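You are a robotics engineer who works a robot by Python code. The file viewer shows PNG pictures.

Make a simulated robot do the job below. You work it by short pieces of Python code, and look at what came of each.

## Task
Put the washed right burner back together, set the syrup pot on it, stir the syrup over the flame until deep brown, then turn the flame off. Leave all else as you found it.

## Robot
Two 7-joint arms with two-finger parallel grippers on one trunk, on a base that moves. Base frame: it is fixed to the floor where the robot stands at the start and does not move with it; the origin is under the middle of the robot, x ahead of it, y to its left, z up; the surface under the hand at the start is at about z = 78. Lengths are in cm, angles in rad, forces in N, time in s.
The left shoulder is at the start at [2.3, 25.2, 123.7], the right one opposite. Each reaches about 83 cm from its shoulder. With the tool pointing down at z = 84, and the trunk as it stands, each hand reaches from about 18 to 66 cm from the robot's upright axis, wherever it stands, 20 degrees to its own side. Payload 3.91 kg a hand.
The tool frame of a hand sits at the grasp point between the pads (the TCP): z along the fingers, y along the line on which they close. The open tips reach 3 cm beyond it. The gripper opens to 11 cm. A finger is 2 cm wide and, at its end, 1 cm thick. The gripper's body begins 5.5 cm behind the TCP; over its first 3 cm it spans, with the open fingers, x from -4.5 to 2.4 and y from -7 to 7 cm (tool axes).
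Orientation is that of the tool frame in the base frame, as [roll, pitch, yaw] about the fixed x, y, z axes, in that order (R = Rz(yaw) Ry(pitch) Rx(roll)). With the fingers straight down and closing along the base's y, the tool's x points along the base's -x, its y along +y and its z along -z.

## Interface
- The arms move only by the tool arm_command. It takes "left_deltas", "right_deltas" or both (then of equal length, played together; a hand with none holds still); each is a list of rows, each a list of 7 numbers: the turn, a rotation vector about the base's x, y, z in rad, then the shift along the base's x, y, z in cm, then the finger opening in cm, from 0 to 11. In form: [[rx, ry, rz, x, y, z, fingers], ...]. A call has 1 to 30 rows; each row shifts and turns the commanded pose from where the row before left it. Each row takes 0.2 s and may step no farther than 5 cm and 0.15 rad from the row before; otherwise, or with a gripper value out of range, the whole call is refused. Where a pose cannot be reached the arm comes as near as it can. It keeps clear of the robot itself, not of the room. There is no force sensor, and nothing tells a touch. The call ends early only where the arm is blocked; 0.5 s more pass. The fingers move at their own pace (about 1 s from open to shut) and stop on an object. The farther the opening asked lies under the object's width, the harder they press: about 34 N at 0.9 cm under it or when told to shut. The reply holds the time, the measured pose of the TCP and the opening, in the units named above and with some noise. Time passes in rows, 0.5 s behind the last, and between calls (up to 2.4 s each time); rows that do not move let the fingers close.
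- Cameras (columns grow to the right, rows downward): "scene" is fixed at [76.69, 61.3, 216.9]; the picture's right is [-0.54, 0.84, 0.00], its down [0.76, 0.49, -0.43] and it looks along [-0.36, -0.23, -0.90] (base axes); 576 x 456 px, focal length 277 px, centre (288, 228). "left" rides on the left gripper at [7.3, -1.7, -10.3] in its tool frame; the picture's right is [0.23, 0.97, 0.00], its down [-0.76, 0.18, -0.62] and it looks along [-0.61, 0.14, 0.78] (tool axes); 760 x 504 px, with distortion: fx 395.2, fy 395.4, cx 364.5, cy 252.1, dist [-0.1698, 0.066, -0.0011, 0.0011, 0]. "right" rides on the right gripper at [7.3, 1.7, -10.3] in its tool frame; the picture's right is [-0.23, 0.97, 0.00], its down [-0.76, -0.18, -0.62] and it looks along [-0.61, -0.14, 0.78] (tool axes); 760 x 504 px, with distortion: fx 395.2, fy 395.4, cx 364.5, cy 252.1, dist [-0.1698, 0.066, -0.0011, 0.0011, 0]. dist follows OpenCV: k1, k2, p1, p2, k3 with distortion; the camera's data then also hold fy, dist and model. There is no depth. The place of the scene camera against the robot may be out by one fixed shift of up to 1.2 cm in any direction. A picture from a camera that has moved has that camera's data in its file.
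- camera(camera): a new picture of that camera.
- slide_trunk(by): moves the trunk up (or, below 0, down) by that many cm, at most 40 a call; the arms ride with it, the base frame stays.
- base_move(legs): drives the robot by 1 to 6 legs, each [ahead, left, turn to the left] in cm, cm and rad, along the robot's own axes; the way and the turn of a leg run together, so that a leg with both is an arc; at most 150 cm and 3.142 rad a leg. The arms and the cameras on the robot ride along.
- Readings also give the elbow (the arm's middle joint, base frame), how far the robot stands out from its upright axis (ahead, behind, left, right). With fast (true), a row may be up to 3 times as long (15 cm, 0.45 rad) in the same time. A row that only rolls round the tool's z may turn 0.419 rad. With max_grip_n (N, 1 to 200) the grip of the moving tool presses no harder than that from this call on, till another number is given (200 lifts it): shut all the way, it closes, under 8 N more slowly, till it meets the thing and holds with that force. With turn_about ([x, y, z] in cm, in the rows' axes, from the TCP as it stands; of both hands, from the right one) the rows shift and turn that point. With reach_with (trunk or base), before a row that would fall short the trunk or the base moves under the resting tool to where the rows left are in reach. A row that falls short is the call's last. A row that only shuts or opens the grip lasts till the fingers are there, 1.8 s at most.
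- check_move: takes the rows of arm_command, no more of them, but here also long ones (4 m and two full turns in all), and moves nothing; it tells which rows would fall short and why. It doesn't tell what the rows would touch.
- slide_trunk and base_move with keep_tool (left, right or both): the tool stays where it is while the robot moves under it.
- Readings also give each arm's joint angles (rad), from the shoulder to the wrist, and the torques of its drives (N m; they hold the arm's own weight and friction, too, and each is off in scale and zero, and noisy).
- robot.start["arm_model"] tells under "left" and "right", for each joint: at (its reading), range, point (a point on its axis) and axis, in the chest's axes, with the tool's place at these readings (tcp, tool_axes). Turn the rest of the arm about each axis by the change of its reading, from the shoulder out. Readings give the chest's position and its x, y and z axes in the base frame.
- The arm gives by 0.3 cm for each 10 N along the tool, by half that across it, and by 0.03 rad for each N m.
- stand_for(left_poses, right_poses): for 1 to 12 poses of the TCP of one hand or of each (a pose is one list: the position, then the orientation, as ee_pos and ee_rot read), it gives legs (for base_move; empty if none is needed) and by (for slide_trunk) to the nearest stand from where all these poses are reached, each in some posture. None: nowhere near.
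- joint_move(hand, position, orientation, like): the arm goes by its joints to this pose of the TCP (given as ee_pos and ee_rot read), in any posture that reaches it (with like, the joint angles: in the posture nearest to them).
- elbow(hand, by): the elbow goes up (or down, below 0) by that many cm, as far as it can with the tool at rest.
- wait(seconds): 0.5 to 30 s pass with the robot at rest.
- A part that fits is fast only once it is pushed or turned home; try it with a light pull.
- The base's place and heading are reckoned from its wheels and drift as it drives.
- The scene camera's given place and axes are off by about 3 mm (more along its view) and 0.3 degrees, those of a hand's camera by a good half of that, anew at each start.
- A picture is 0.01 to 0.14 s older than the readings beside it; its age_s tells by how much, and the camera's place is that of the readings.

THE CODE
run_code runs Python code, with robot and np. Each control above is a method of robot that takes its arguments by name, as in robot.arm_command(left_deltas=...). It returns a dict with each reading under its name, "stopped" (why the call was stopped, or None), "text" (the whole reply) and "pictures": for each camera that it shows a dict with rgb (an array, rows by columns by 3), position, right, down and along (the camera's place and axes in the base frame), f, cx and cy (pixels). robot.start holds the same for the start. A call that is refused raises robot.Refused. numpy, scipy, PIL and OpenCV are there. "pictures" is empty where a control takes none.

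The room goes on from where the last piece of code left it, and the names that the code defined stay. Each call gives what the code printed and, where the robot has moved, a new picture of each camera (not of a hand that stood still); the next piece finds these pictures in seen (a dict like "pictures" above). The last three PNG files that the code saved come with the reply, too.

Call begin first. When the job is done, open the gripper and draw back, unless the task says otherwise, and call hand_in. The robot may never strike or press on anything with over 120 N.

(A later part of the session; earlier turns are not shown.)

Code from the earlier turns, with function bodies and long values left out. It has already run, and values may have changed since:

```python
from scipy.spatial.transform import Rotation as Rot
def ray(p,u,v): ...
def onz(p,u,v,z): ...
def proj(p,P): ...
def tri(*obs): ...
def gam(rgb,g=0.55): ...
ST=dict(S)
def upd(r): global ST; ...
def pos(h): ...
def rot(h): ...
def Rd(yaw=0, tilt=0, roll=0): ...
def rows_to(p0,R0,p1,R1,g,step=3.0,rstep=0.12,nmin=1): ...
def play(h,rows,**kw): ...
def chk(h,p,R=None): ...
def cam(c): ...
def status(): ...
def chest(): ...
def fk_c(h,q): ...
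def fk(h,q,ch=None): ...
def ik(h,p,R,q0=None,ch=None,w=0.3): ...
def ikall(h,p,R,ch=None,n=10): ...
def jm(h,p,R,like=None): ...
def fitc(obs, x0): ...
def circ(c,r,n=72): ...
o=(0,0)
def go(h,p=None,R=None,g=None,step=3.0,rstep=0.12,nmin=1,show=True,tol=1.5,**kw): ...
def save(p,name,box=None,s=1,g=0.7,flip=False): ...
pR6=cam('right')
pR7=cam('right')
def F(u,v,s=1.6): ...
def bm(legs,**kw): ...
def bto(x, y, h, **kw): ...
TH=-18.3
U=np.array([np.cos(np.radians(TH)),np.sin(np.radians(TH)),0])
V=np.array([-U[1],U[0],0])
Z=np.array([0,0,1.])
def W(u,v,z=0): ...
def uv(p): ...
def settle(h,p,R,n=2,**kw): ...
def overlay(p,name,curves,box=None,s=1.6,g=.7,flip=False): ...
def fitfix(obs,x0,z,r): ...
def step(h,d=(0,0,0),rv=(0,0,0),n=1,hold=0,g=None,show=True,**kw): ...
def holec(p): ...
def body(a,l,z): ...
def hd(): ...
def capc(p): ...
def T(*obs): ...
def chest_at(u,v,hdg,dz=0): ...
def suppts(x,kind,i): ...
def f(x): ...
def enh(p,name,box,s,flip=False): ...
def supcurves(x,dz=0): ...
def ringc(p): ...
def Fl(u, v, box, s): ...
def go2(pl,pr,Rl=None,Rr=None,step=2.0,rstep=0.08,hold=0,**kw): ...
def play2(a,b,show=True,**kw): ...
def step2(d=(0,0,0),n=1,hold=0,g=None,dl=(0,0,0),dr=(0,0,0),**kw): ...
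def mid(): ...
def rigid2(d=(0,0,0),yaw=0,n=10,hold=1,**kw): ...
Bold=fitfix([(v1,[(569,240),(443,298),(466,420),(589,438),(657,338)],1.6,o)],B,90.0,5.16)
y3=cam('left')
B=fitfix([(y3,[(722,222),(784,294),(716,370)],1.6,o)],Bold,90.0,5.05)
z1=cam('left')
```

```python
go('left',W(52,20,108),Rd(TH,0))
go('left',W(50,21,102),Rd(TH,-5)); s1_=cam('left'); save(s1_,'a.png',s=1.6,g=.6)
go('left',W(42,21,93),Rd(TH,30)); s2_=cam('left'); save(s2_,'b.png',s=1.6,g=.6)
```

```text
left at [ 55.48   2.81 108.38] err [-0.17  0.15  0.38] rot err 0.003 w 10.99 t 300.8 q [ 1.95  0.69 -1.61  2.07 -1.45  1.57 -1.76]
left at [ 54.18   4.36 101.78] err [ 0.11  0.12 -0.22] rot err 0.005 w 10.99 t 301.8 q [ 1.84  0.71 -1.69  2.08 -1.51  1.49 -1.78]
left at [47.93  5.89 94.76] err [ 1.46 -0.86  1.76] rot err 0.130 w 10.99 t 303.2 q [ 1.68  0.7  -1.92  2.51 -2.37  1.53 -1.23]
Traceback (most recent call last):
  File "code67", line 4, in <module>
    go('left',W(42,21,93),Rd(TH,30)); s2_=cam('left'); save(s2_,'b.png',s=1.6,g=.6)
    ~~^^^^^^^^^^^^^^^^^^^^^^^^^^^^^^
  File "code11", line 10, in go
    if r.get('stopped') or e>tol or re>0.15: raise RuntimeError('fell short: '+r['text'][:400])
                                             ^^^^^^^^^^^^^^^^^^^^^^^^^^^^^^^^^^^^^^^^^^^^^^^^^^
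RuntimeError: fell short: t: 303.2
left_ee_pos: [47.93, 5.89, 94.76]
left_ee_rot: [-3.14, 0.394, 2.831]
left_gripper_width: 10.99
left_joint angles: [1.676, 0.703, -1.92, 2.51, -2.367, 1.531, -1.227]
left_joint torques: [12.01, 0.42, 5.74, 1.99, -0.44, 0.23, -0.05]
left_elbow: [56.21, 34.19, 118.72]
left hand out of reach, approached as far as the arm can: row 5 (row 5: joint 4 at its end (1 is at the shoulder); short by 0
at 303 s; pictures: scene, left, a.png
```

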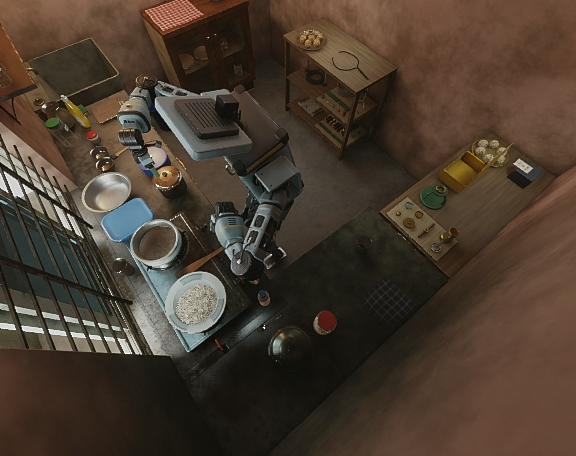

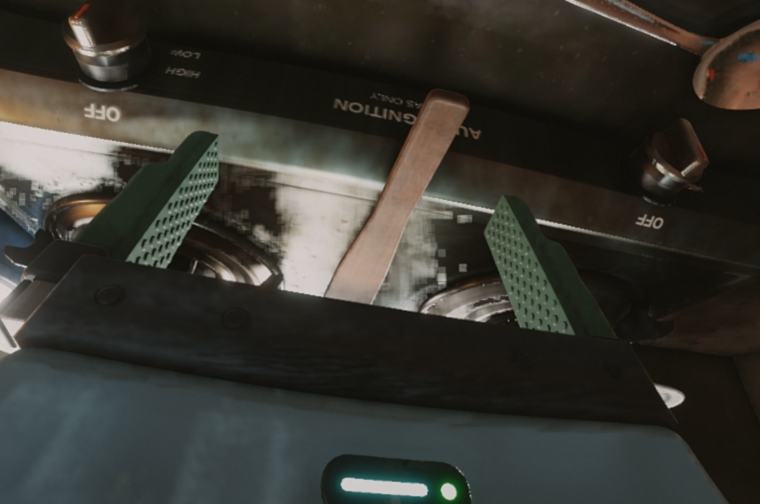

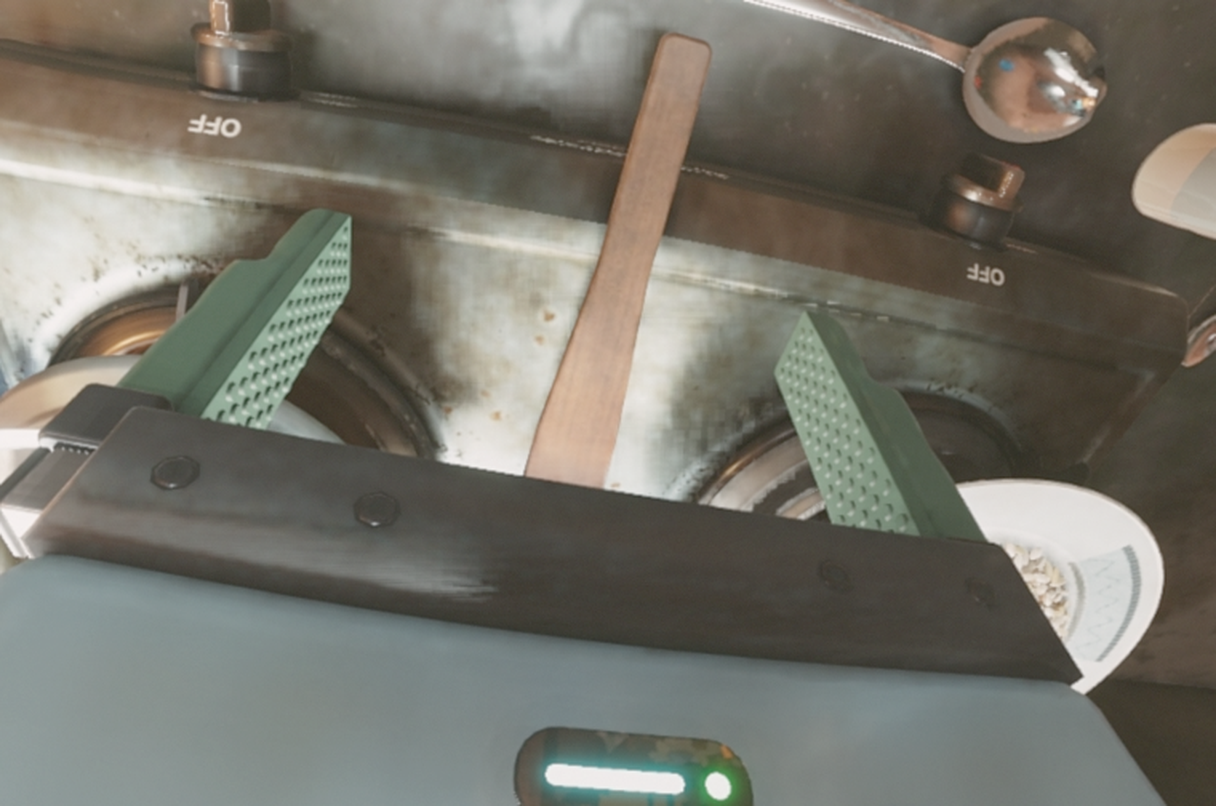

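```python
s2_=seen['left']; save(s2_,'a.png',s=1.6,g=.6)
print('end L',T((s1_,663,38,1.6),(s2_,429,95,1)))
print('end R',T((s1_,711,47,1.6),(s2_,469,104,1)))
print('OFF',T((s1_,214,126,1.6),(s2_,102,112,1)))
print('OFF L',T((s1_,985,274,1.6),(s2_,650,222,1)))
for nm,(p,u,v) in dict(a=(z1,770,300),b=(z1,830,305),c=(z1,795,319),d=(y3,907,337),e=(y3,968,347),f=(y3,935,356)).items(): print(nm,uv(onz(p,u/1.6,v/1.6,87.0)))
for u,v in((606,222),(663,232),(527,473),(603,487)): print(uv(onz(s1_,u/1.6,v/1.6,87.3)))
print('tip',T((z1,795,319,1.6),(y3,935,356,1.6)))
# knob details from the first views (old frame)
for nm,a,b in (('face left',(512,432),(437,470)),('face top',(563,396),(487,434))): print(nm,tri((pR6,*F(*a)),(pR7,*F(*b))))
print([uv(x) for x in ([44.85,-10.66,84.32],[45.28,-10.71,80.57],[46.19,-11.15,84.54],[49.66,-12.22,85.72],[44.68,-24.86,79.48])])
save(pR6,'b.png',(350,170,500,320),8,.5,True); save(s1_,'c.png',(100,0,200,100),8,.6,True)
```

```text
end L (array([48.81,  8.15, 87.07]), array([43.8, 23.1, 87.1]), [0.07, 0.07])
end R (array([49.24,  9.92, 87.14]), array([43.6, 24.9, 87.1]), [0.08, 0.08])
OFF (array([ 49.99, -10.46,  85.55]), array([50.7,  5.8, 85.6]), [0.12, 0.12])
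OFF L (array([59.9 , 23.8 , 85.83]), array([49.4, 41.4, 85.8]), [0.09, 0.09])
a [70.07 21.76 87.  ]
b [69.43 26.17 87.  ]
c [70.96 24.   87.  ]
d [70.01 21.56 87.  ]
e [69.61 26.13 87.  ]
f [70.85 24.26 87.  ]
[51.05 22.62 87.3 ]
[50.93 25.03 87.3 ]
[64.76 21.83 87.3 ]
[64.86 25.93 87.3 ]
tip (array([74.79,  0.55, 87.2 ]), array([70.8, 24. , 87.2]), [0.13, 0.13])
face left (array([47.43, -9.38, 83.04]), [0.15, 0.15])
face top (array([ 47.03, -11.65,  84.4 ]), [0.04, 0.04])
[array([45.93,  3.96, 84.32]), array([46.35,  4.05, 80.57]), array([47.35,  3.92, 84.54]), array([50.99,  3.99, 85.72]), array([50.23, -9.57, 79.48])]
at 303 s; pictures: a.png, b.png, c.png
```

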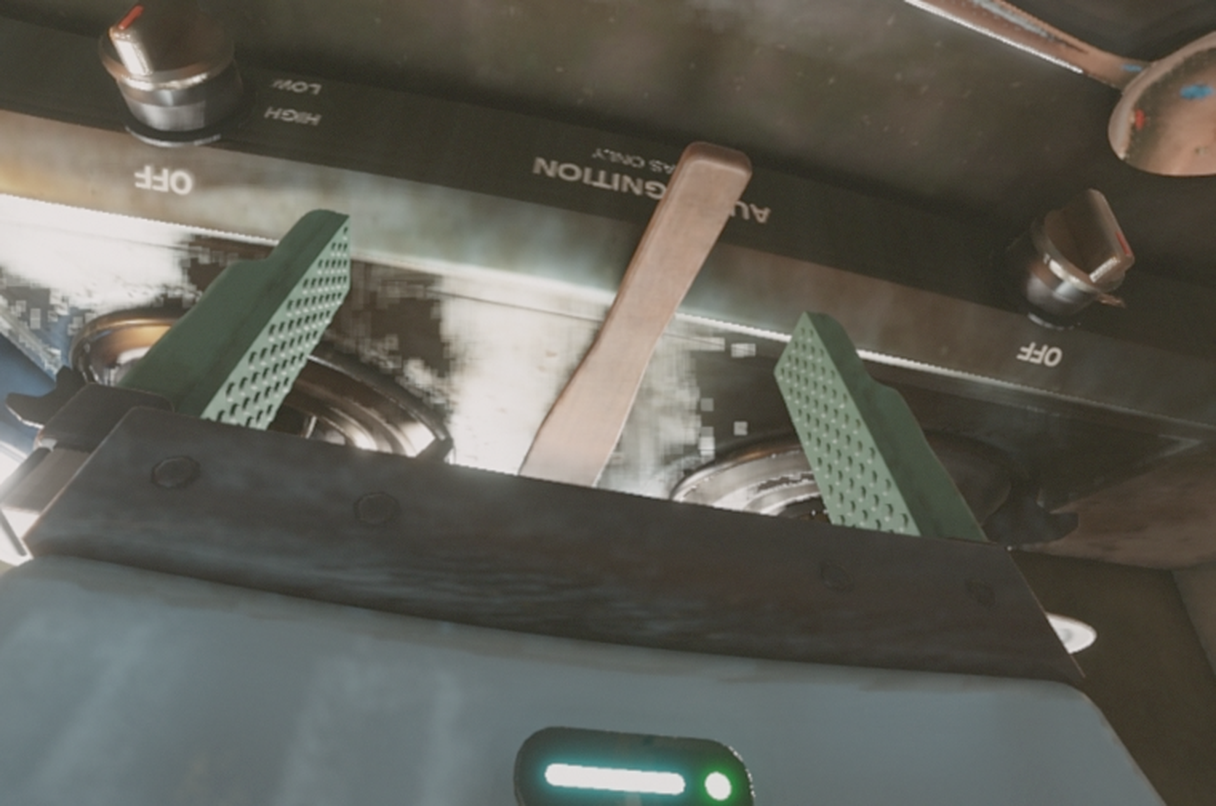

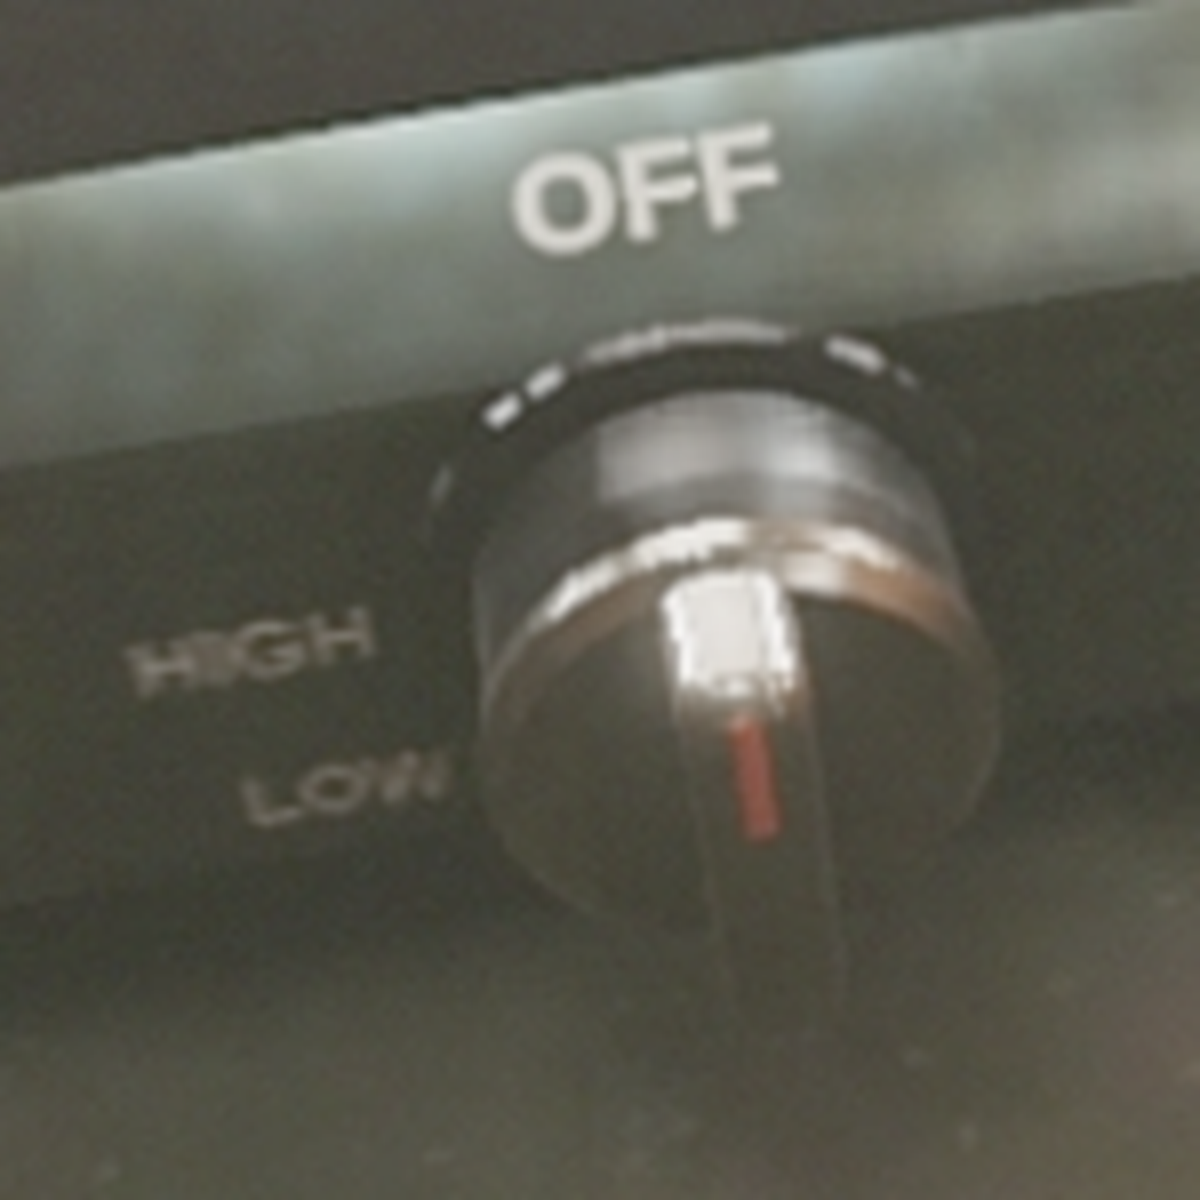

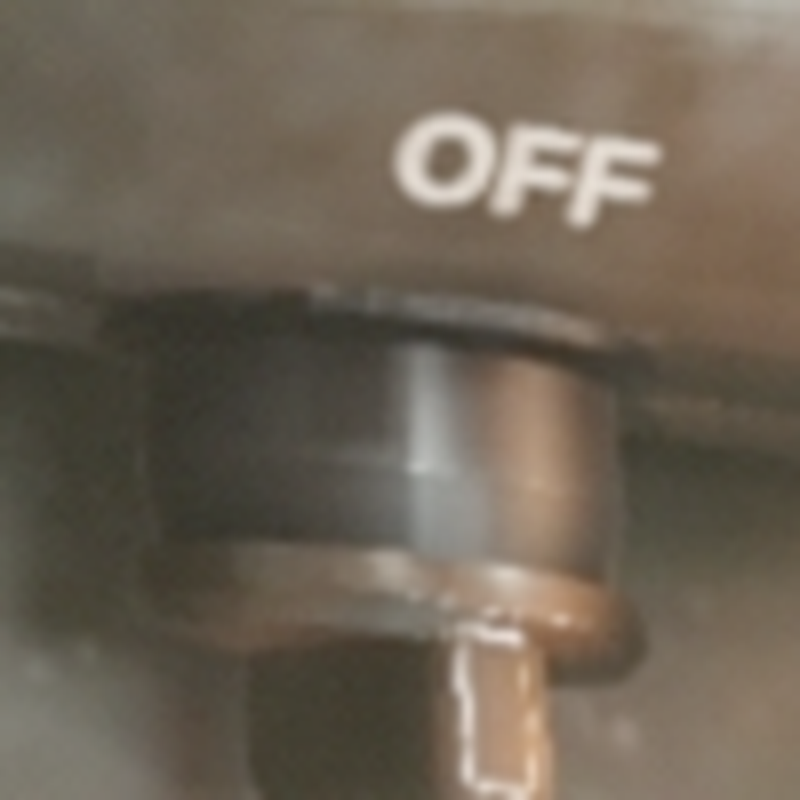

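```python
def toolpt(cam_,u,v,x):
    p=seen['right'] if cam_=='right' else seen['left']
    o_,d_=ray(p,u,v); Rm=rot(cam_).as_matrix(); o_=Rm.T@(o_-pos(cam_)); d_=Rm.T@d_
    return o_+d_*(x-o_[0])/d_[0]
for u,v in((660,268),(88,357),(738,365),(28,447)): print('plate',toolpt('right',u,v,2.4))
def knobpose(K,yaw,phi,alpha=35,push=0,back=0):
    # K: point on the knob axis in the stove's front plane; phi: CCW as seen from the front (deg)
    Ry=Rot.from_euler('z',yaw,degrees=True); A=Ry.apply([1,0,0])
    R0=Rd(yaw,90-alpha); tip=K+A*(-1.2+push)-0.5*Z; p=tip-R0.apply([0,0,3+back])
    Rk=Rot.from_rotvec(-A*np.radians(phi))
    return K+Rk.apply(p-K),Rk*R0
K=W(49.9,5.8,82.45)
for (u,v) in((2,6),(5,6),(5,12),(5,0),(8,6)):
    ch=chest_at(u,v,0); print('--- base',u,v)
    for q0 in([1.7,0.6,-2.0,2.0,0.3,-1.0,1.6],[0.5,0.4,-0.3,1.8,0,0.5,1.5]):
        q=q0; out=[]
        for phi in(0,-45,0,45):
            q,e,m=ik('right',*knobpose(K,TH+2,phi),q,ch); out.append('%d e%.1f m%.2f'%(phi,e,m))
        print(' knob',out,q,uv(fk('right',q,ch)[2][3]))
    q,e,m=ik('left',W(45.8,24,87.6),Rd(TH,60),[1.5,0.6,-1.9,2.2,-2.5,1.5,-1.2],ch); print(' grasp',q,'e%.1f m%.2f'%(e,m))
    q,e,m=ik('left',W(45.8,24,87.6),Rd(TH,50),[1.5,0.6,-1.9,2.2,-2.5,1.5,-1.2],ch); print(' grasp50',q,'e%.1f m%.2f'%(e,m))
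    for yw in(0,-25):
        R_=Rd(TH+yw,0); dirv=Rot.from_euler('z',TH+yw,degrees=True).apply([np.cos(np.radians(60)),0,-np.sin(np.radians(60))])
        q,e,m=ik('left',W(69.7+5,6.2-3,91)-25*dirv,R_,[1.9,0.3,-1.4,1.2,-1.5,1.8,-2.2],ch); print(' stir',yw,q,'e%.1f m%.2f'%(e,m))
```

```text
plate [ 2.4   5.24 -6.06]
plate [ 2.4  -5.04 -6.04]
plate [ 2.4   5.15 -7.83]
plate [ 2.4  -5.09 -7.81]
--- base 2 6
 knob ['0 e0.0 m0.60', '-45 e0.0 m0.68', '0 e0.0 m0.55', '45 e0.0 m0.29'] [ 0.51 -0.11 -1.06  1.39 -0.96 -1.51  0.61] [ 14.86 -12.94  92.42]
 knob ['0 e0.0 m0.55', '-45 e0.0 m0.68', '0 e0.0 m0.55', '45 e0.0 m0.29'] [ 0.51 -0.11 -1.06  1.39 -0.96 -1.51  0.61] [ 14.86 -12.94  92.42]
 grasp [ 1.88  0.25 -2.56  2.09 -2.85  1.46 -0.65] e5.0 m0.01
 grasp50 [ 1.92  0.35 -2.56  2.11 -2.85  1.26 -0.73] e2.3 m0.01
 stir 0 [ 1.94 -0.34 -1.58  0.23 -1.48  1.68 -2.57] e0.4 m0.06
 stir -25 [ 1.95 -0.14 -1.64  0.47 -1.42  1.67 -2.97] e0.0 m0.04
--- base 5 6
 knob ['0 e0.0 m0.59', '-45 e0.0 m0.65', '0 e0.0 m0.54', '45 e0.0 m0.29'] [ 0.41 -0.11 -1.04  1.46 -1.05 -1.51  0.57] [ 14.74 -12.9   91.55]
 knob ['0 e0.0 m0.54', '-45 e0.0 m0.65', '0 e0.0 m0.54', '45 e0.0 m0.29'] [ 0.41 -0.11 -1.04  1.46 -1.05 -1.51  0.57] [ 14.74 -12.9   91.55]
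 grasp [ 1.86  0.23 -2.56  2.17 -2.85  1.57 -0.61] e5.2 m0.01
 grasp50 [ 1.91  0.34 -2.56  2.19 -2.85  1.36 -0.7 ] e2.7 m0.01
 stir 0 [ 1.99 -0.13 -1.69  0.72 -1.34  1.62 -2.3 ] e0.0 m0.28
 stir -25 [ 1.99  0.02 -1.68  0.84 -1.35  1.62 -2.76] e0.0 m0.24
--- base 5 12
 knob ['0 e0.0 m0.58', '-45 e0.0 m0.58', '0 e0.0 m0.58', '45 e0.0 m0.40'] [ 0.31  0.   -0.92  1.64 -1.06 -1.42  0.49] [ 11.77 -10.91  90.49]
 knob ['0 e0.0 m0.58', '-45 e0.0 m0.58', '0 e0.0 m0.58', '45 e0.0 m0.40'] [ 0.31  0.   -0.92  1.64 -1.06 -1.42  0.49] [ 11.77 -10.91  90.49]
 grasp [ 1.83  0.09 -2.56  2.1  -2.85  1.6  -0.54] e2.2 m0.01
 grasp50 [ 1.87  0.18 -2.55  2.14 -2.85  1.4  -0.6 ] e0.0 m0.01
 stir 0 [ 1.95 -0.39 -1.58  0.33 -1.47  1.67 -2.42] e0.7 m0.01
 stir -25 [ 1.96 -0.22 -1.64  0.53 -1.4   1.66 -2.83] e0.0 m0.17
--- base 5 0
 knob ['0 e0.0 m0.43', '-45 e0.0 m0.58', '0 e0.0 m0.42', '45 e0.0 m0.16'] [ 0.53 -0.24 -1.17  1.24 -0.97 -1.6   0.69] [ 18.06 -14.47  93.74]
 knob ['0 e0.0 m0.42', '-45 e0.0 m0.58', '0 e0.0 m0.42', '45 e0.0 m0.16'] [ 0.53 -0.24 -1.17  1.24 -0.97 -1.6   0.69] [ 18.06 -14.47  93.74]
 grasp [ 1.9   0.39 -2.56  2.2  -2.85  1.5  -0.71] e8.1 m0.01
 grasp50 [ 1.95  0.55 -2.56  2.22 -2.85  1.26 -0.86] e5.2 m0.01
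 stir 0 [ 2.02  0.08 -1.73  0.96 -1.31  1.59 -2.27] e0.0 m0.42
 stir -25 [ 2.01  0.19 -1.7   1.01 -1.35  1.6  -2.77] e0.0 m0.23
--- base 8 6
 knob ['0 e0.0 m0.62', '-45 e0.0 m0.59', '0 e0.0 m0.54', '45 e0.0 m0.29'] [ 0.31 -0.11 -1.03  1.53 -1.13 -1.51  0.55] [ 14.67 -12.87  91.01]
 knob ['0 e0.0 m0.54', '-45 e0.0 m0.59', '0 e0.0 m0.54', '45 e0.0 m0.29'] [ 0.31 -0.11 -1.03  1.53 -1.13 -1.51  0.55] [ 14.67 -12.87  91.01]
 grasp [ 1.82  0.2  -2.56  2.24 -2.85  1.68 -0.57] e5.4 m0.01
 grasp50 [ 1.88  0.32 -2.56  2.26 -2.85  1.47 -0.66] e3.1 m0.01
 stir 0 [ 2.03 -0.03 -1.72  0.97 -1.3   1.58 -2.15] e0.0 m0.37
 stir -25 [ 2.02  0.11 -1.7   1.07 -1.33  1.58 -2.63] e0.0 m0.37
at 303 s; pictures: none, as the robot has not moved
```

```python
ch=chest_at(6,6,0)
q=[1.7,0.7,-1.6,2.0,1.5,-1.5,1.0]
def stirpose(tip,yw,el,L=25,ga=55):
    dirv=Rot.from_euler('z',yw,degrees=True).apply([np.cos(np.radians(el)),0,-np.sin(np.radians(el))])
    return tip-L*dirv, Rd(yw,ga-el)
for nm,(p_,R_) in dict(hi=(W(45,24,112),Rd(TH,0)),pre=(W(40,24,100),Rd(TH,40)),grasp=(W(45.8,24,87.6),Rd(TH,55)),lift=(W(45.8,24,108),Rd(TH,55)),ov=stirpose(W(69.7,6.2,102),TH-15,30),s0=stirpose(W(69.7,6.2,91),TH-15,60),s1=stirpose(W(75,3,91),TH-15,60),s2=stirpose(W(64,6,91),TH-15,60)).items():
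    q,e,m=ik('left',p_,R_,q,ch); print(nm,uv(p_),q,'e%.1f m%.2f'%(e,m),uv(fk('left',q,ch)[2][3]))
go('left',W(47,22,106),Rd(TH,5))
go('left',W(50,26,114),Rd(TH,0))
p=W(6,6); bto(p[0],p[1],hd()); print(uv(ST['robot x, y, heading']),hd())
q,e,m=ik('left',body(38,22,115),Rd(TH,10),[1.7,0.7,-1.6,2.0,1.5,-1.5,1.0]); print(q,e,m)
```

```text
hi [ 45.  24. 112.] [ 2.1   0.78 -1.69  2.07  1.8  -1.55  1.27] e0.0 m0.45 [ 33.14  52.49 130.87]
pre [ 40.  24. 100.] [ 1.17  0.8  -1.35  2.5   0.43 -1.77  1.48] e3.2 m0.01 [ 29.24  53.06 109.17]
grasp [45.8 24.  87.6] [ 0.31  0.64 -0.83  2.22 -0.34 -1.23  1.08] e0.0 m0.30 [12.63 49.2  95.7 ]
lift [ 45.8  24.  108. ] [ 0.48  0.02 -0.36  2.5  -0.24 -1.84  0.24] e2.4 m0.01 [19.38 30.84 91.97]
ov [ 48.79  11.8  114.5 ] [ 2.1   0.5  -1.63  2.07  1.42 -1.41  1.34] e0.0 m0.44 [ 37.78  44.57 132.37]
s0 [ 57.63   9.44 112.65] [ 2.04  0.17 -1.71  1.22  1.88 -1.63  0.77] e0.0 m0.38 [ 40.92  33.85 130.97]
s1 [ 62.93   6.24 112.65] [ 1.97 -0.08 -1.65  0.71  1.79 -1.72  0.54] e0.0 m0.29 [ 40.95  25.56 128.88]
s2 [ 51.93   9.24 112.65] [ 2.07  0.25 -1.7   1.5   1.91 -1.58  0.96] e0.0 m0.43 [ 40.3   36.69 132.01]
left at [ 51.57   6.27 106.05] err [0.04 0.14 0.05] rot err 0.010 w 10.99 t 304.4 q [ 1.94  0.8  -1.66  2.33 -1.59  1.51 -1.62]
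left at [ 55.77   8.99 114.15] err [0.13 0.   0.15] rot err 0.005 w 10.99 t 305.6 q [ 2.08  0.87 -1.56  2.13 -1.31  1.66 -1.85]
base [7.5, 3.31, -0.326] L [ 49.32  10.96 114.01] R [ 36.77 -35.42 109.92] t 307.2
[ 6.08  5.5  -0.33] -18.67842412126484
[ 2.17  0.94 -1.62  2.23  1.72 -1.58  1.29] 0.0025711779598808025 0.2881242185621722
at 307 s; pictures: scene, right, left
```

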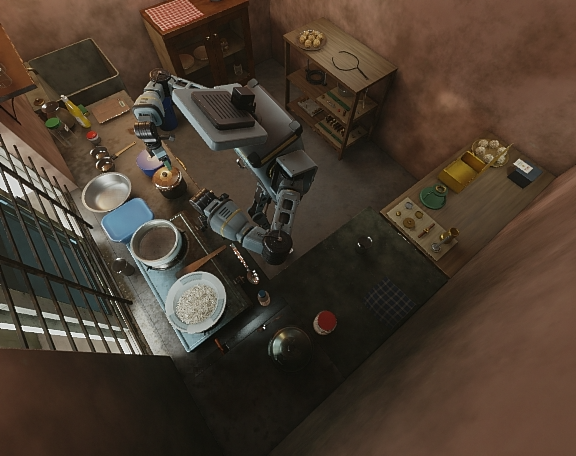

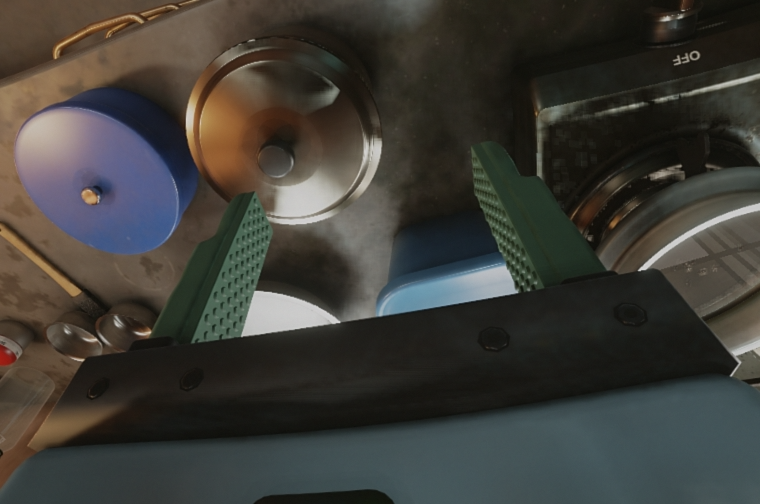

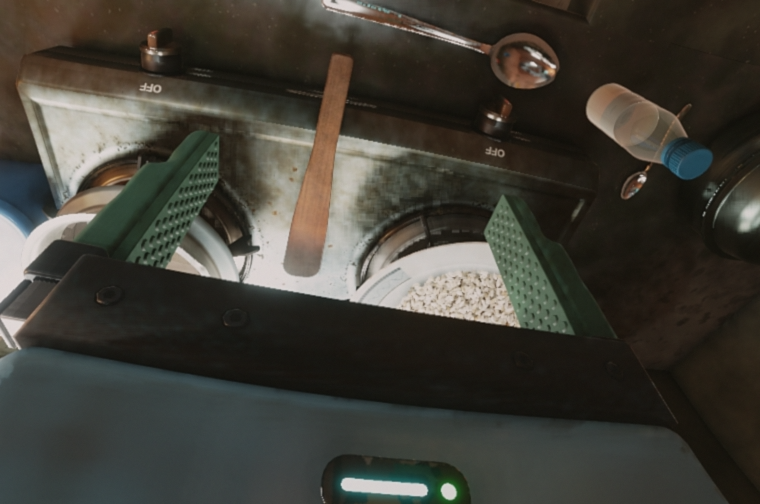

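```python
p=W(-5,6); bto(p[0],p[1],hd()); print(uv(ST['robot x, y, heading']),hd())
q,e,m=ik('left',body(40,20,113),Rd(TH,15),[2.1,0.9,-1.6,2.2,1.6,-1.5,1.3]); print(q,e,m)
jm('left',body(40,20,113),Rd(TH,15),q)
q=ST['left_joint angles']
for nm,(p_,R_) in dict(pre=(W(39,24,100),Rd(TH,40)),pre2=(W(41,24,92),Rd(TH,55)),grasp=(W(45.8,24,87.6),Rd(TH,55)),lift=(W(45.8,24,108),Rd(TH,55))).items():
    q,e,m=ik('left',p_,R_,q); print(nm,uv(p_),q,'e%.1f m%.2f'%(e,m),uv(fk('left',q)[2][3]))
```

```text
base [-2.69, 7.71, -0.324] L [ 38.83  15.17 114.25] R [ 26.27 -31.26 110.05] t 308.8
[-4.97  6.48 -0.32] -18.563832562238673
[ 2.11  0.89 -1.64  2.22  1.57 -1.53  1.33] 0.0025615316726446506 0.29335631022944764
left at [ 41.62  13.95 112.97] q [2.072, 0.892, -1.593, 2.222, 1.559, -1.552, 1.333] t 314.6
pre [ 39.  24. 100.] [ 1.51  0.85 -1.57  2.32  0.58 -1.49  1.52] e0.0 m0.19 [ 21.12  54.3  116.19]
pre2 [41. 24. 92.] [ 0.63  0.67 -0.93  2.17 -0.13 -1.33  1.11] e0.0 m0.34 [ 9.88 50.3  98.54]
grasp [45.8 24.  87.6] [ 0.53  0.5  -0.74  1.93 -0.17 -1.13  0.93] e0.0 m0.59 [ 8.45 45.58 95.  ]
lift [ 45.8  24.  108. ] [ 1.11  0.69 -0.93  2.23  0.31 -1.61  1.07] e0.0 m0.28 [ 19.89  50.63 107.2 ]
at 315 s; pictures: scene, right, left
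```

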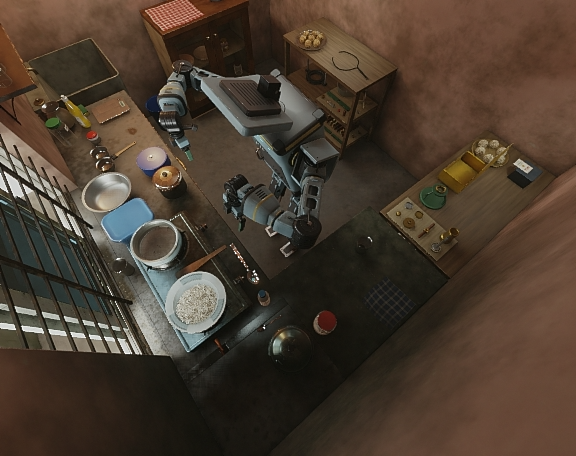

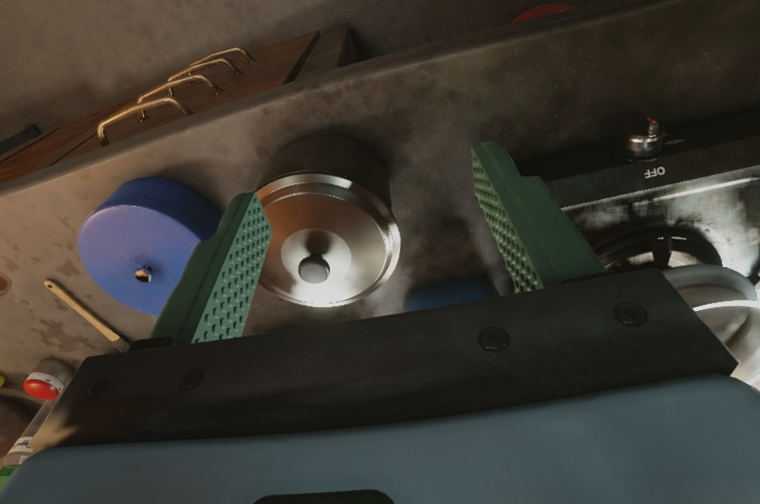

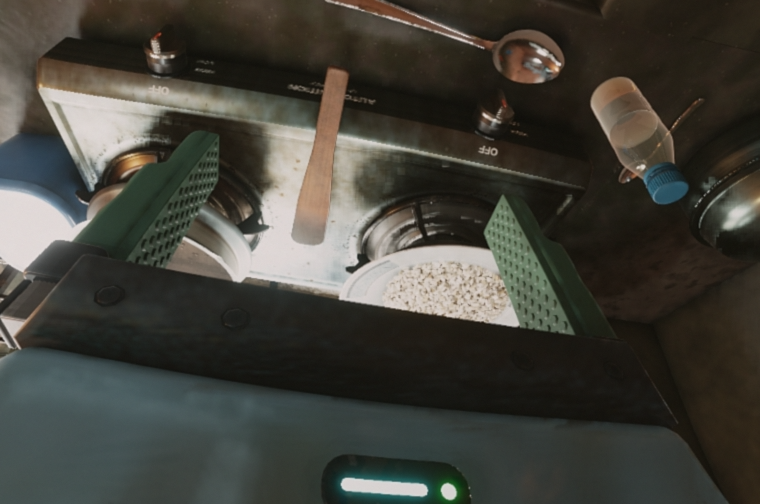

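```python
s3=seen['left']
e0=onz(s3,339,68,87.15); e1=onz(s3,307,244,87.2); print(uv(e0),uv(e1))
vv=uv(e0)[1]
go('left',W(41,vv,100),Rd(TH,35),g=5); s4=cam('left'); save(s4,'a.png',s=1.6,g=.6)
go('left',W(42,vv,92.5),Rd(TH,55)); s5=cam('left'); save(s5,'b.png',s=1.6,g=.6)
print(uv(ST['left_elbow']))
```

```text
[43.54 24.22 87.15] [70.42 24.32 87.2 ]
left at [ 46.52   9.93 100.27] err [-0.01 -0.19  0.27] rot err 0.007 w 5.02 t 316.0 q [ 1.78  0.8  -1.8   2.22  0.77 -1.34  1.57]
left at [47.66  9.76 92.47] err [ 0.18 -0.05 -0.03] rot err 0.003 w 5.02 t 317.1 q [ 1.53  0.76 -1.95  2.15  0.06 -1.34  1.82]
[ 22.46  52.31 115.12]
at 317 s; pictures: scene, left, a.png, b.png
```

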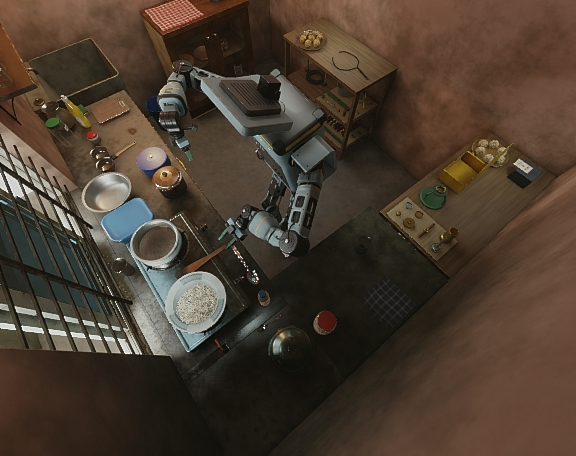

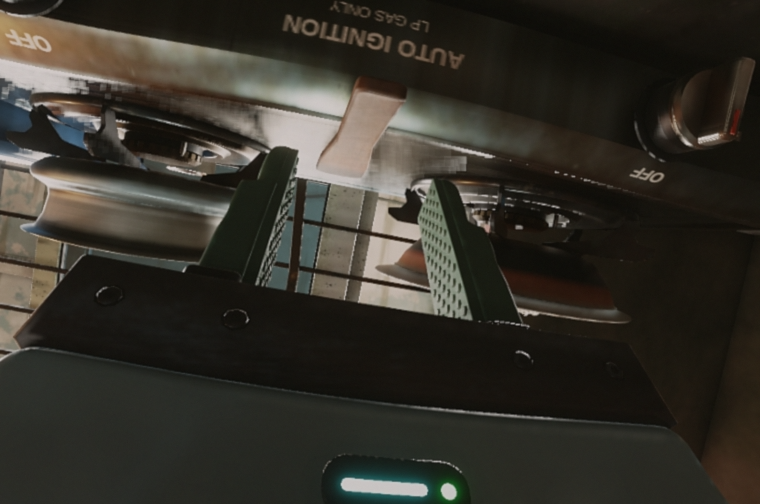

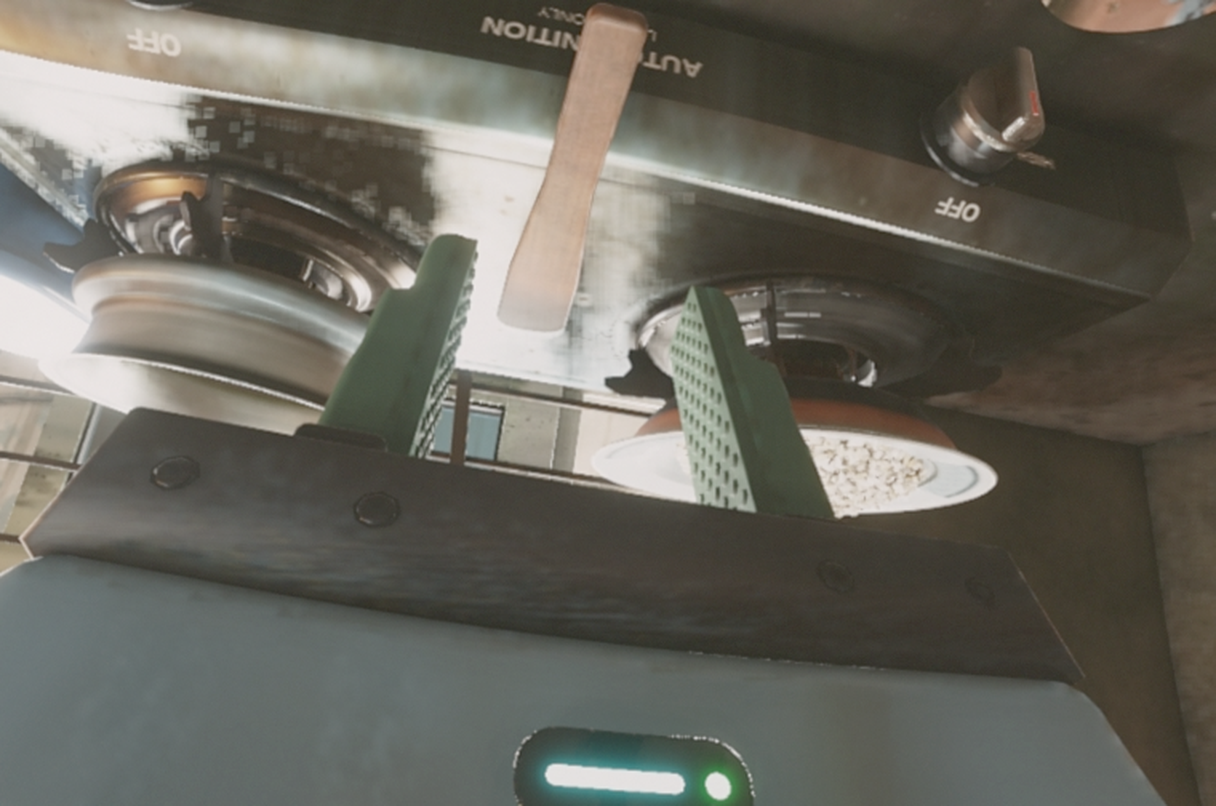

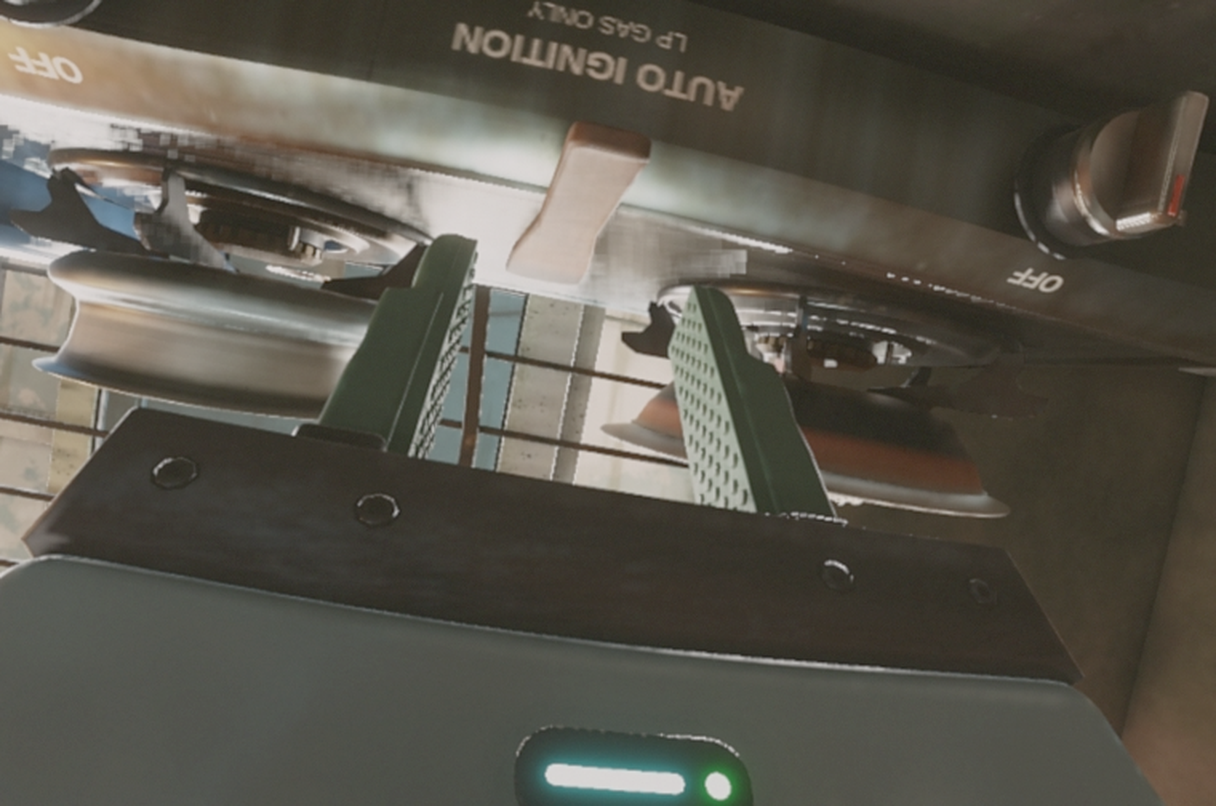

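```python
print('top mid',T((s4,618,18,1.6),(s5,608,150,1.6),(s3,339,69,1)))
print('bot mid',T((s4,617,6,1.6),(s5,612,130,1.6)))
print('tip',T((s4,531,330,1.6),(s5,545,279,1.6),(s3,307,244,1)))
print('OFF',T((s4,154,42,1.6),(s5,45,66,1.6)))
print('AUTO',T((s4,701,70,1.6),(s5,743,97,1.6)))
```

```text
top mid (array([48.94,  9.21, 87.27]), array([43.6, 24.1, 87.3]), [0.11, 0.03, 0.13])
bot mid (array([48.76,  9.13, 86.87]), array([43.4, 24. , 86.9]), [0.09, 0.09])
tip (array([75.12,  0.85, 86.81]), array([71.1, 24.4, 86.8]), [0.17, 0.16, 0.1])
OFF (array([ 50.33, -10.8 ,  85.53]), array([51.2,  5.5, 85.5]), [0.09, 0.09])
AUTO (array([55.62, 11.79, 82.42]), array([49.1, 28.7, 82.4]), [0.08, 0.08])
at 317 s; pictures: none, as the robot has not moved
```

```python
RG=Rd(TH+0.6,55); GS=W(45.9,24.08,87.55)
go('left',GS-2.5*RG.apply([0,0,1])+Z*0.5,RG,step=1.5)
step('left',GS-pos('left'),n=4,hold=1)
s6=cam('left'); save(s6,'a.png',s=1.3,g=.6)
step('left',g=0,hold=2)
GS0=pos('left').copy(); RG0=rot('left'); print(uv(GS0))
s7=cam('left'); save(s7,'b.png',s=1.3,g=.6)
```

```text
left at [48.94  9.17 89.4 ] err [-0.25  0.1  -0.08] rot err 0.008 w 5.02 t 318.0 q [ 1.48  0.72 -1.96  2.03  0.01 -1.28  1.86]
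left [51.14  8.43 87.42] w 5.02 tq [15.17  1.84  7.22  2.11 -0.75 -0.1  -0.06] t 319.2
left [51.14  8.42 87.39] w 2.03 tq [13.35  1.27  5.96  1.6  -0.43  0.05 -0.02] t 320.4
[45.91 24.05 87.39]
at 320 s; pictures: scene, left, a.png, b.png
```

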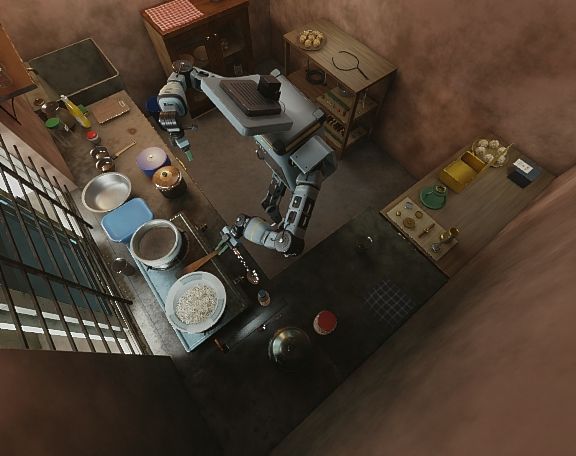

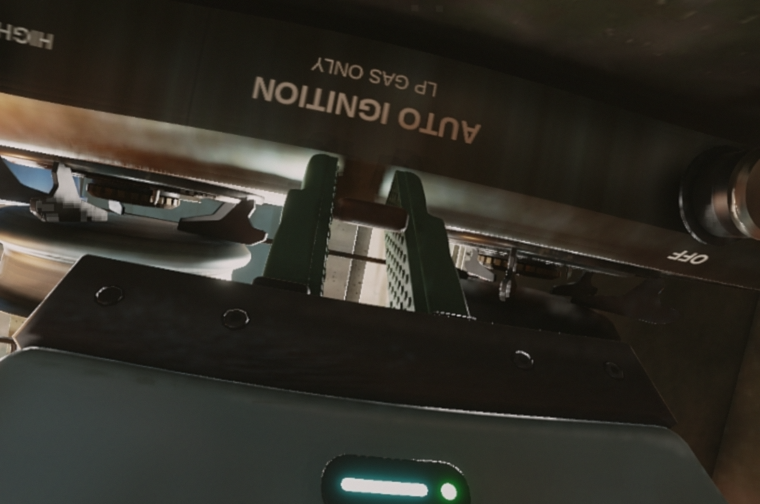

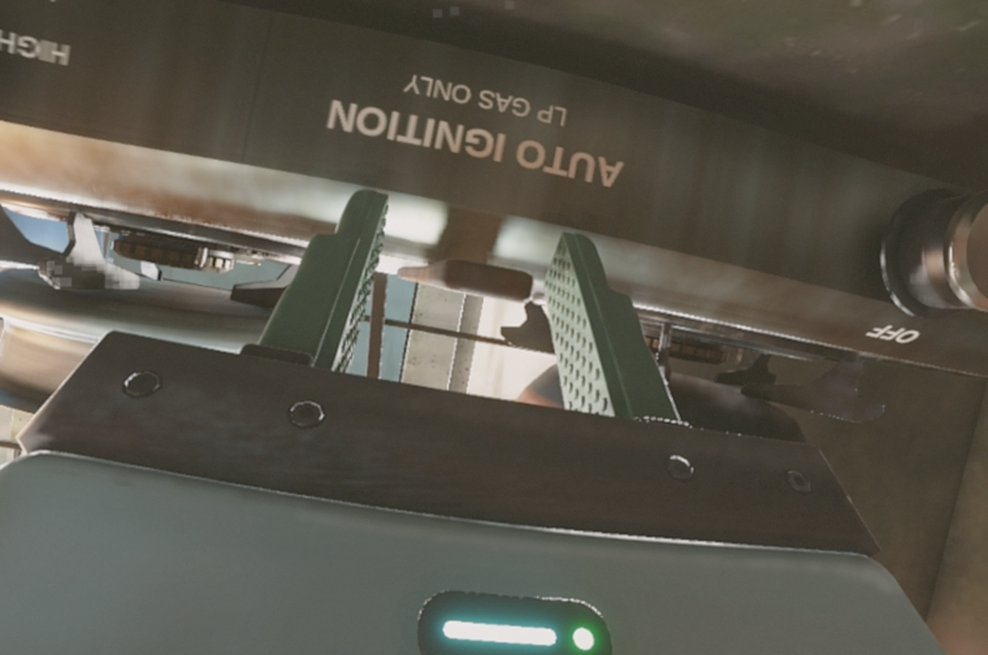

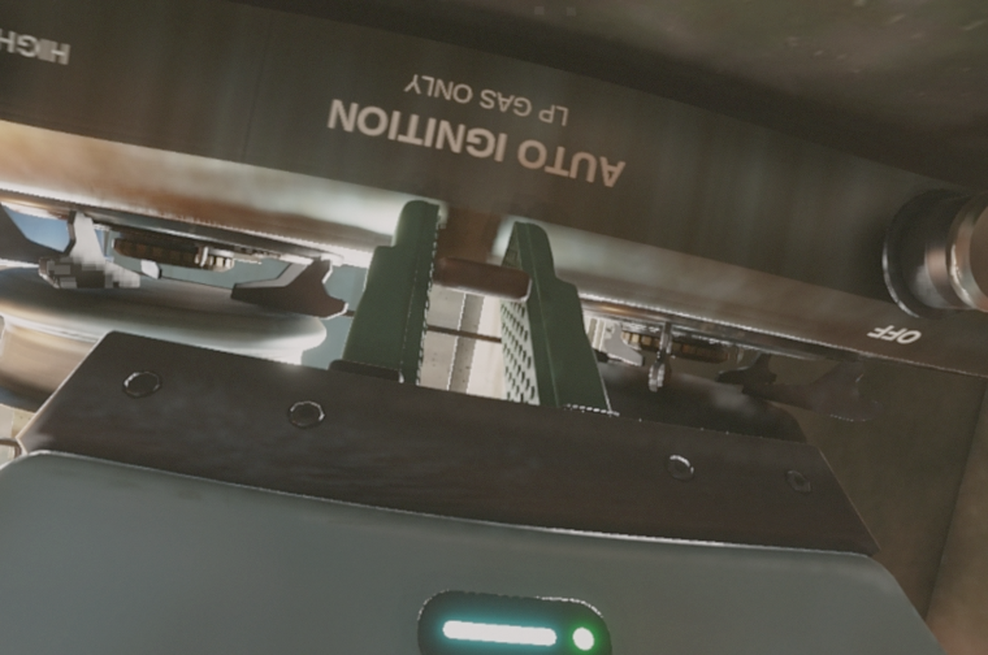

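```python
TIP=RG0.inv().apply(W(71.0,24.35,86.85)-GS0); print(TIP)
scG=seen['scene']
step('left',Z*3.5,n=4,hold=1)
step('left',Z*3-1.2*V-2*U,n=3)
step('left',Z*14,n=7,hold=1)
def tip(): return pos('left')+rot('left').apply(TIP)
def tip_pose(T_,yw,el):
    R_=Rd(yw,55-el); return np.array(T_)-R_.apply(TIP),R_
go('left',*tip_pose(W(60,14,104),TH-10,30),step=2,rstep=0.08)
print(uv(tip()))
p=W(6,5); bto(p[0],p[1],hd()); print(uv(ST['robot x, y, heading']),hd(),uv(tip()))
```

```text
[-13.7    0.11  21.03]
left [51.26  8.72 90.93] w 2.03 tq [15.11  1.06  7.42  1.36 -0.98 -0.16  0.02] t 321.7
left [48.7   8.11 93.93] w 2.03 tq [14.61  0.63  7.74  2.17 -0.9  -0.18 -0.04] t 322.7
left [ 48.87   8.12 107.97] w 2.03 tq [14.97  0.65  7.54 -0.23 -1.04  0.06  0.04] t 324.7
left at [ 42.52   4.38 117.2 ] err [-0.03 -0.07 -0.07] rot err 0.008 w 2.03 t 326.7 q [ 2.08  0.65 -1.51  2.09  1.45 -1.53  1.29]
[ 59.98  13.83 103.94]
base [6.87, 2.78, -0.315] L [ 52.24  -0.38 117.23] R [ 36.13 -36.05 110.1 ] t 328.3
[ 5.65  4.8  -0.32] -18.04817054662093 [ 70.68  12.43 103.91]
at 328 s; pictures: scene, right, left
```

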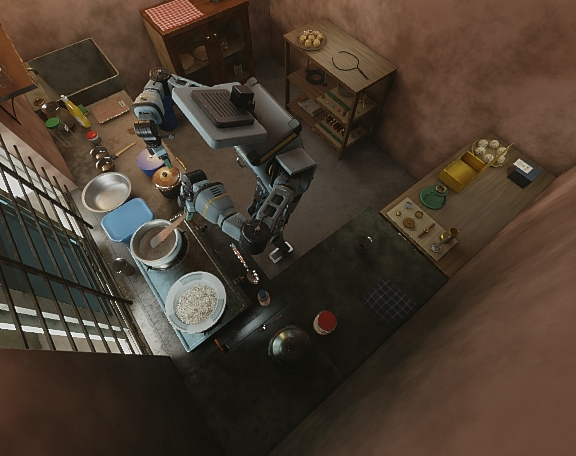

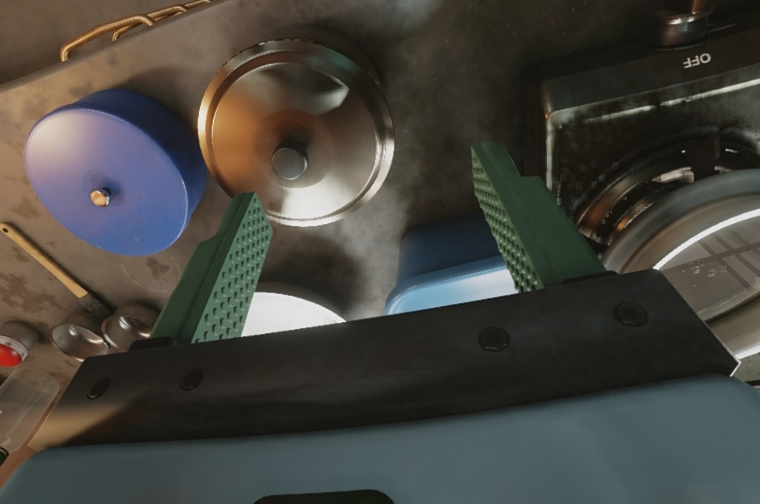

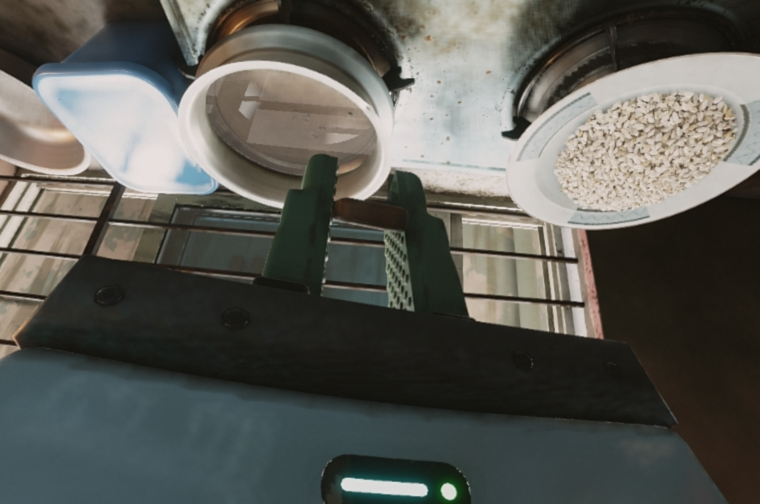

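```python
a1=seen['left']
c=fitfix([(a1,[(179,112),(260,60),(383,150),(200,78),(330,82),(215,175),(270,206)],1,o)],B,97.55,10.9); print(uv(c))
SY=TH-15; EL=60
go('left',*tip_pose(c+Z*100,SY,EL),step=2,rstep=0.08)
a2=cam('left'); overlay(a2,'a.png',[circ(c+Z*97.55,10.9),circ(c+Z*91.6,8.95)])
```

```text
centre [ 67.74 -15.45] res [-0.17  0.05 -0.88 -0.11 -0.38 -0.88 -0.19]
[69.16  6.6   0.  ]
left at [ 57.79  -9.09 121.95] err [-0.02 -0.03 -0.19] rot err 0.002 w 2.03 t 330.1 q [ 2.12  0.16 -1.52  1.1   1.86 -1.86  0.73]
at 330 s; pictures: scene, left, a.png
```

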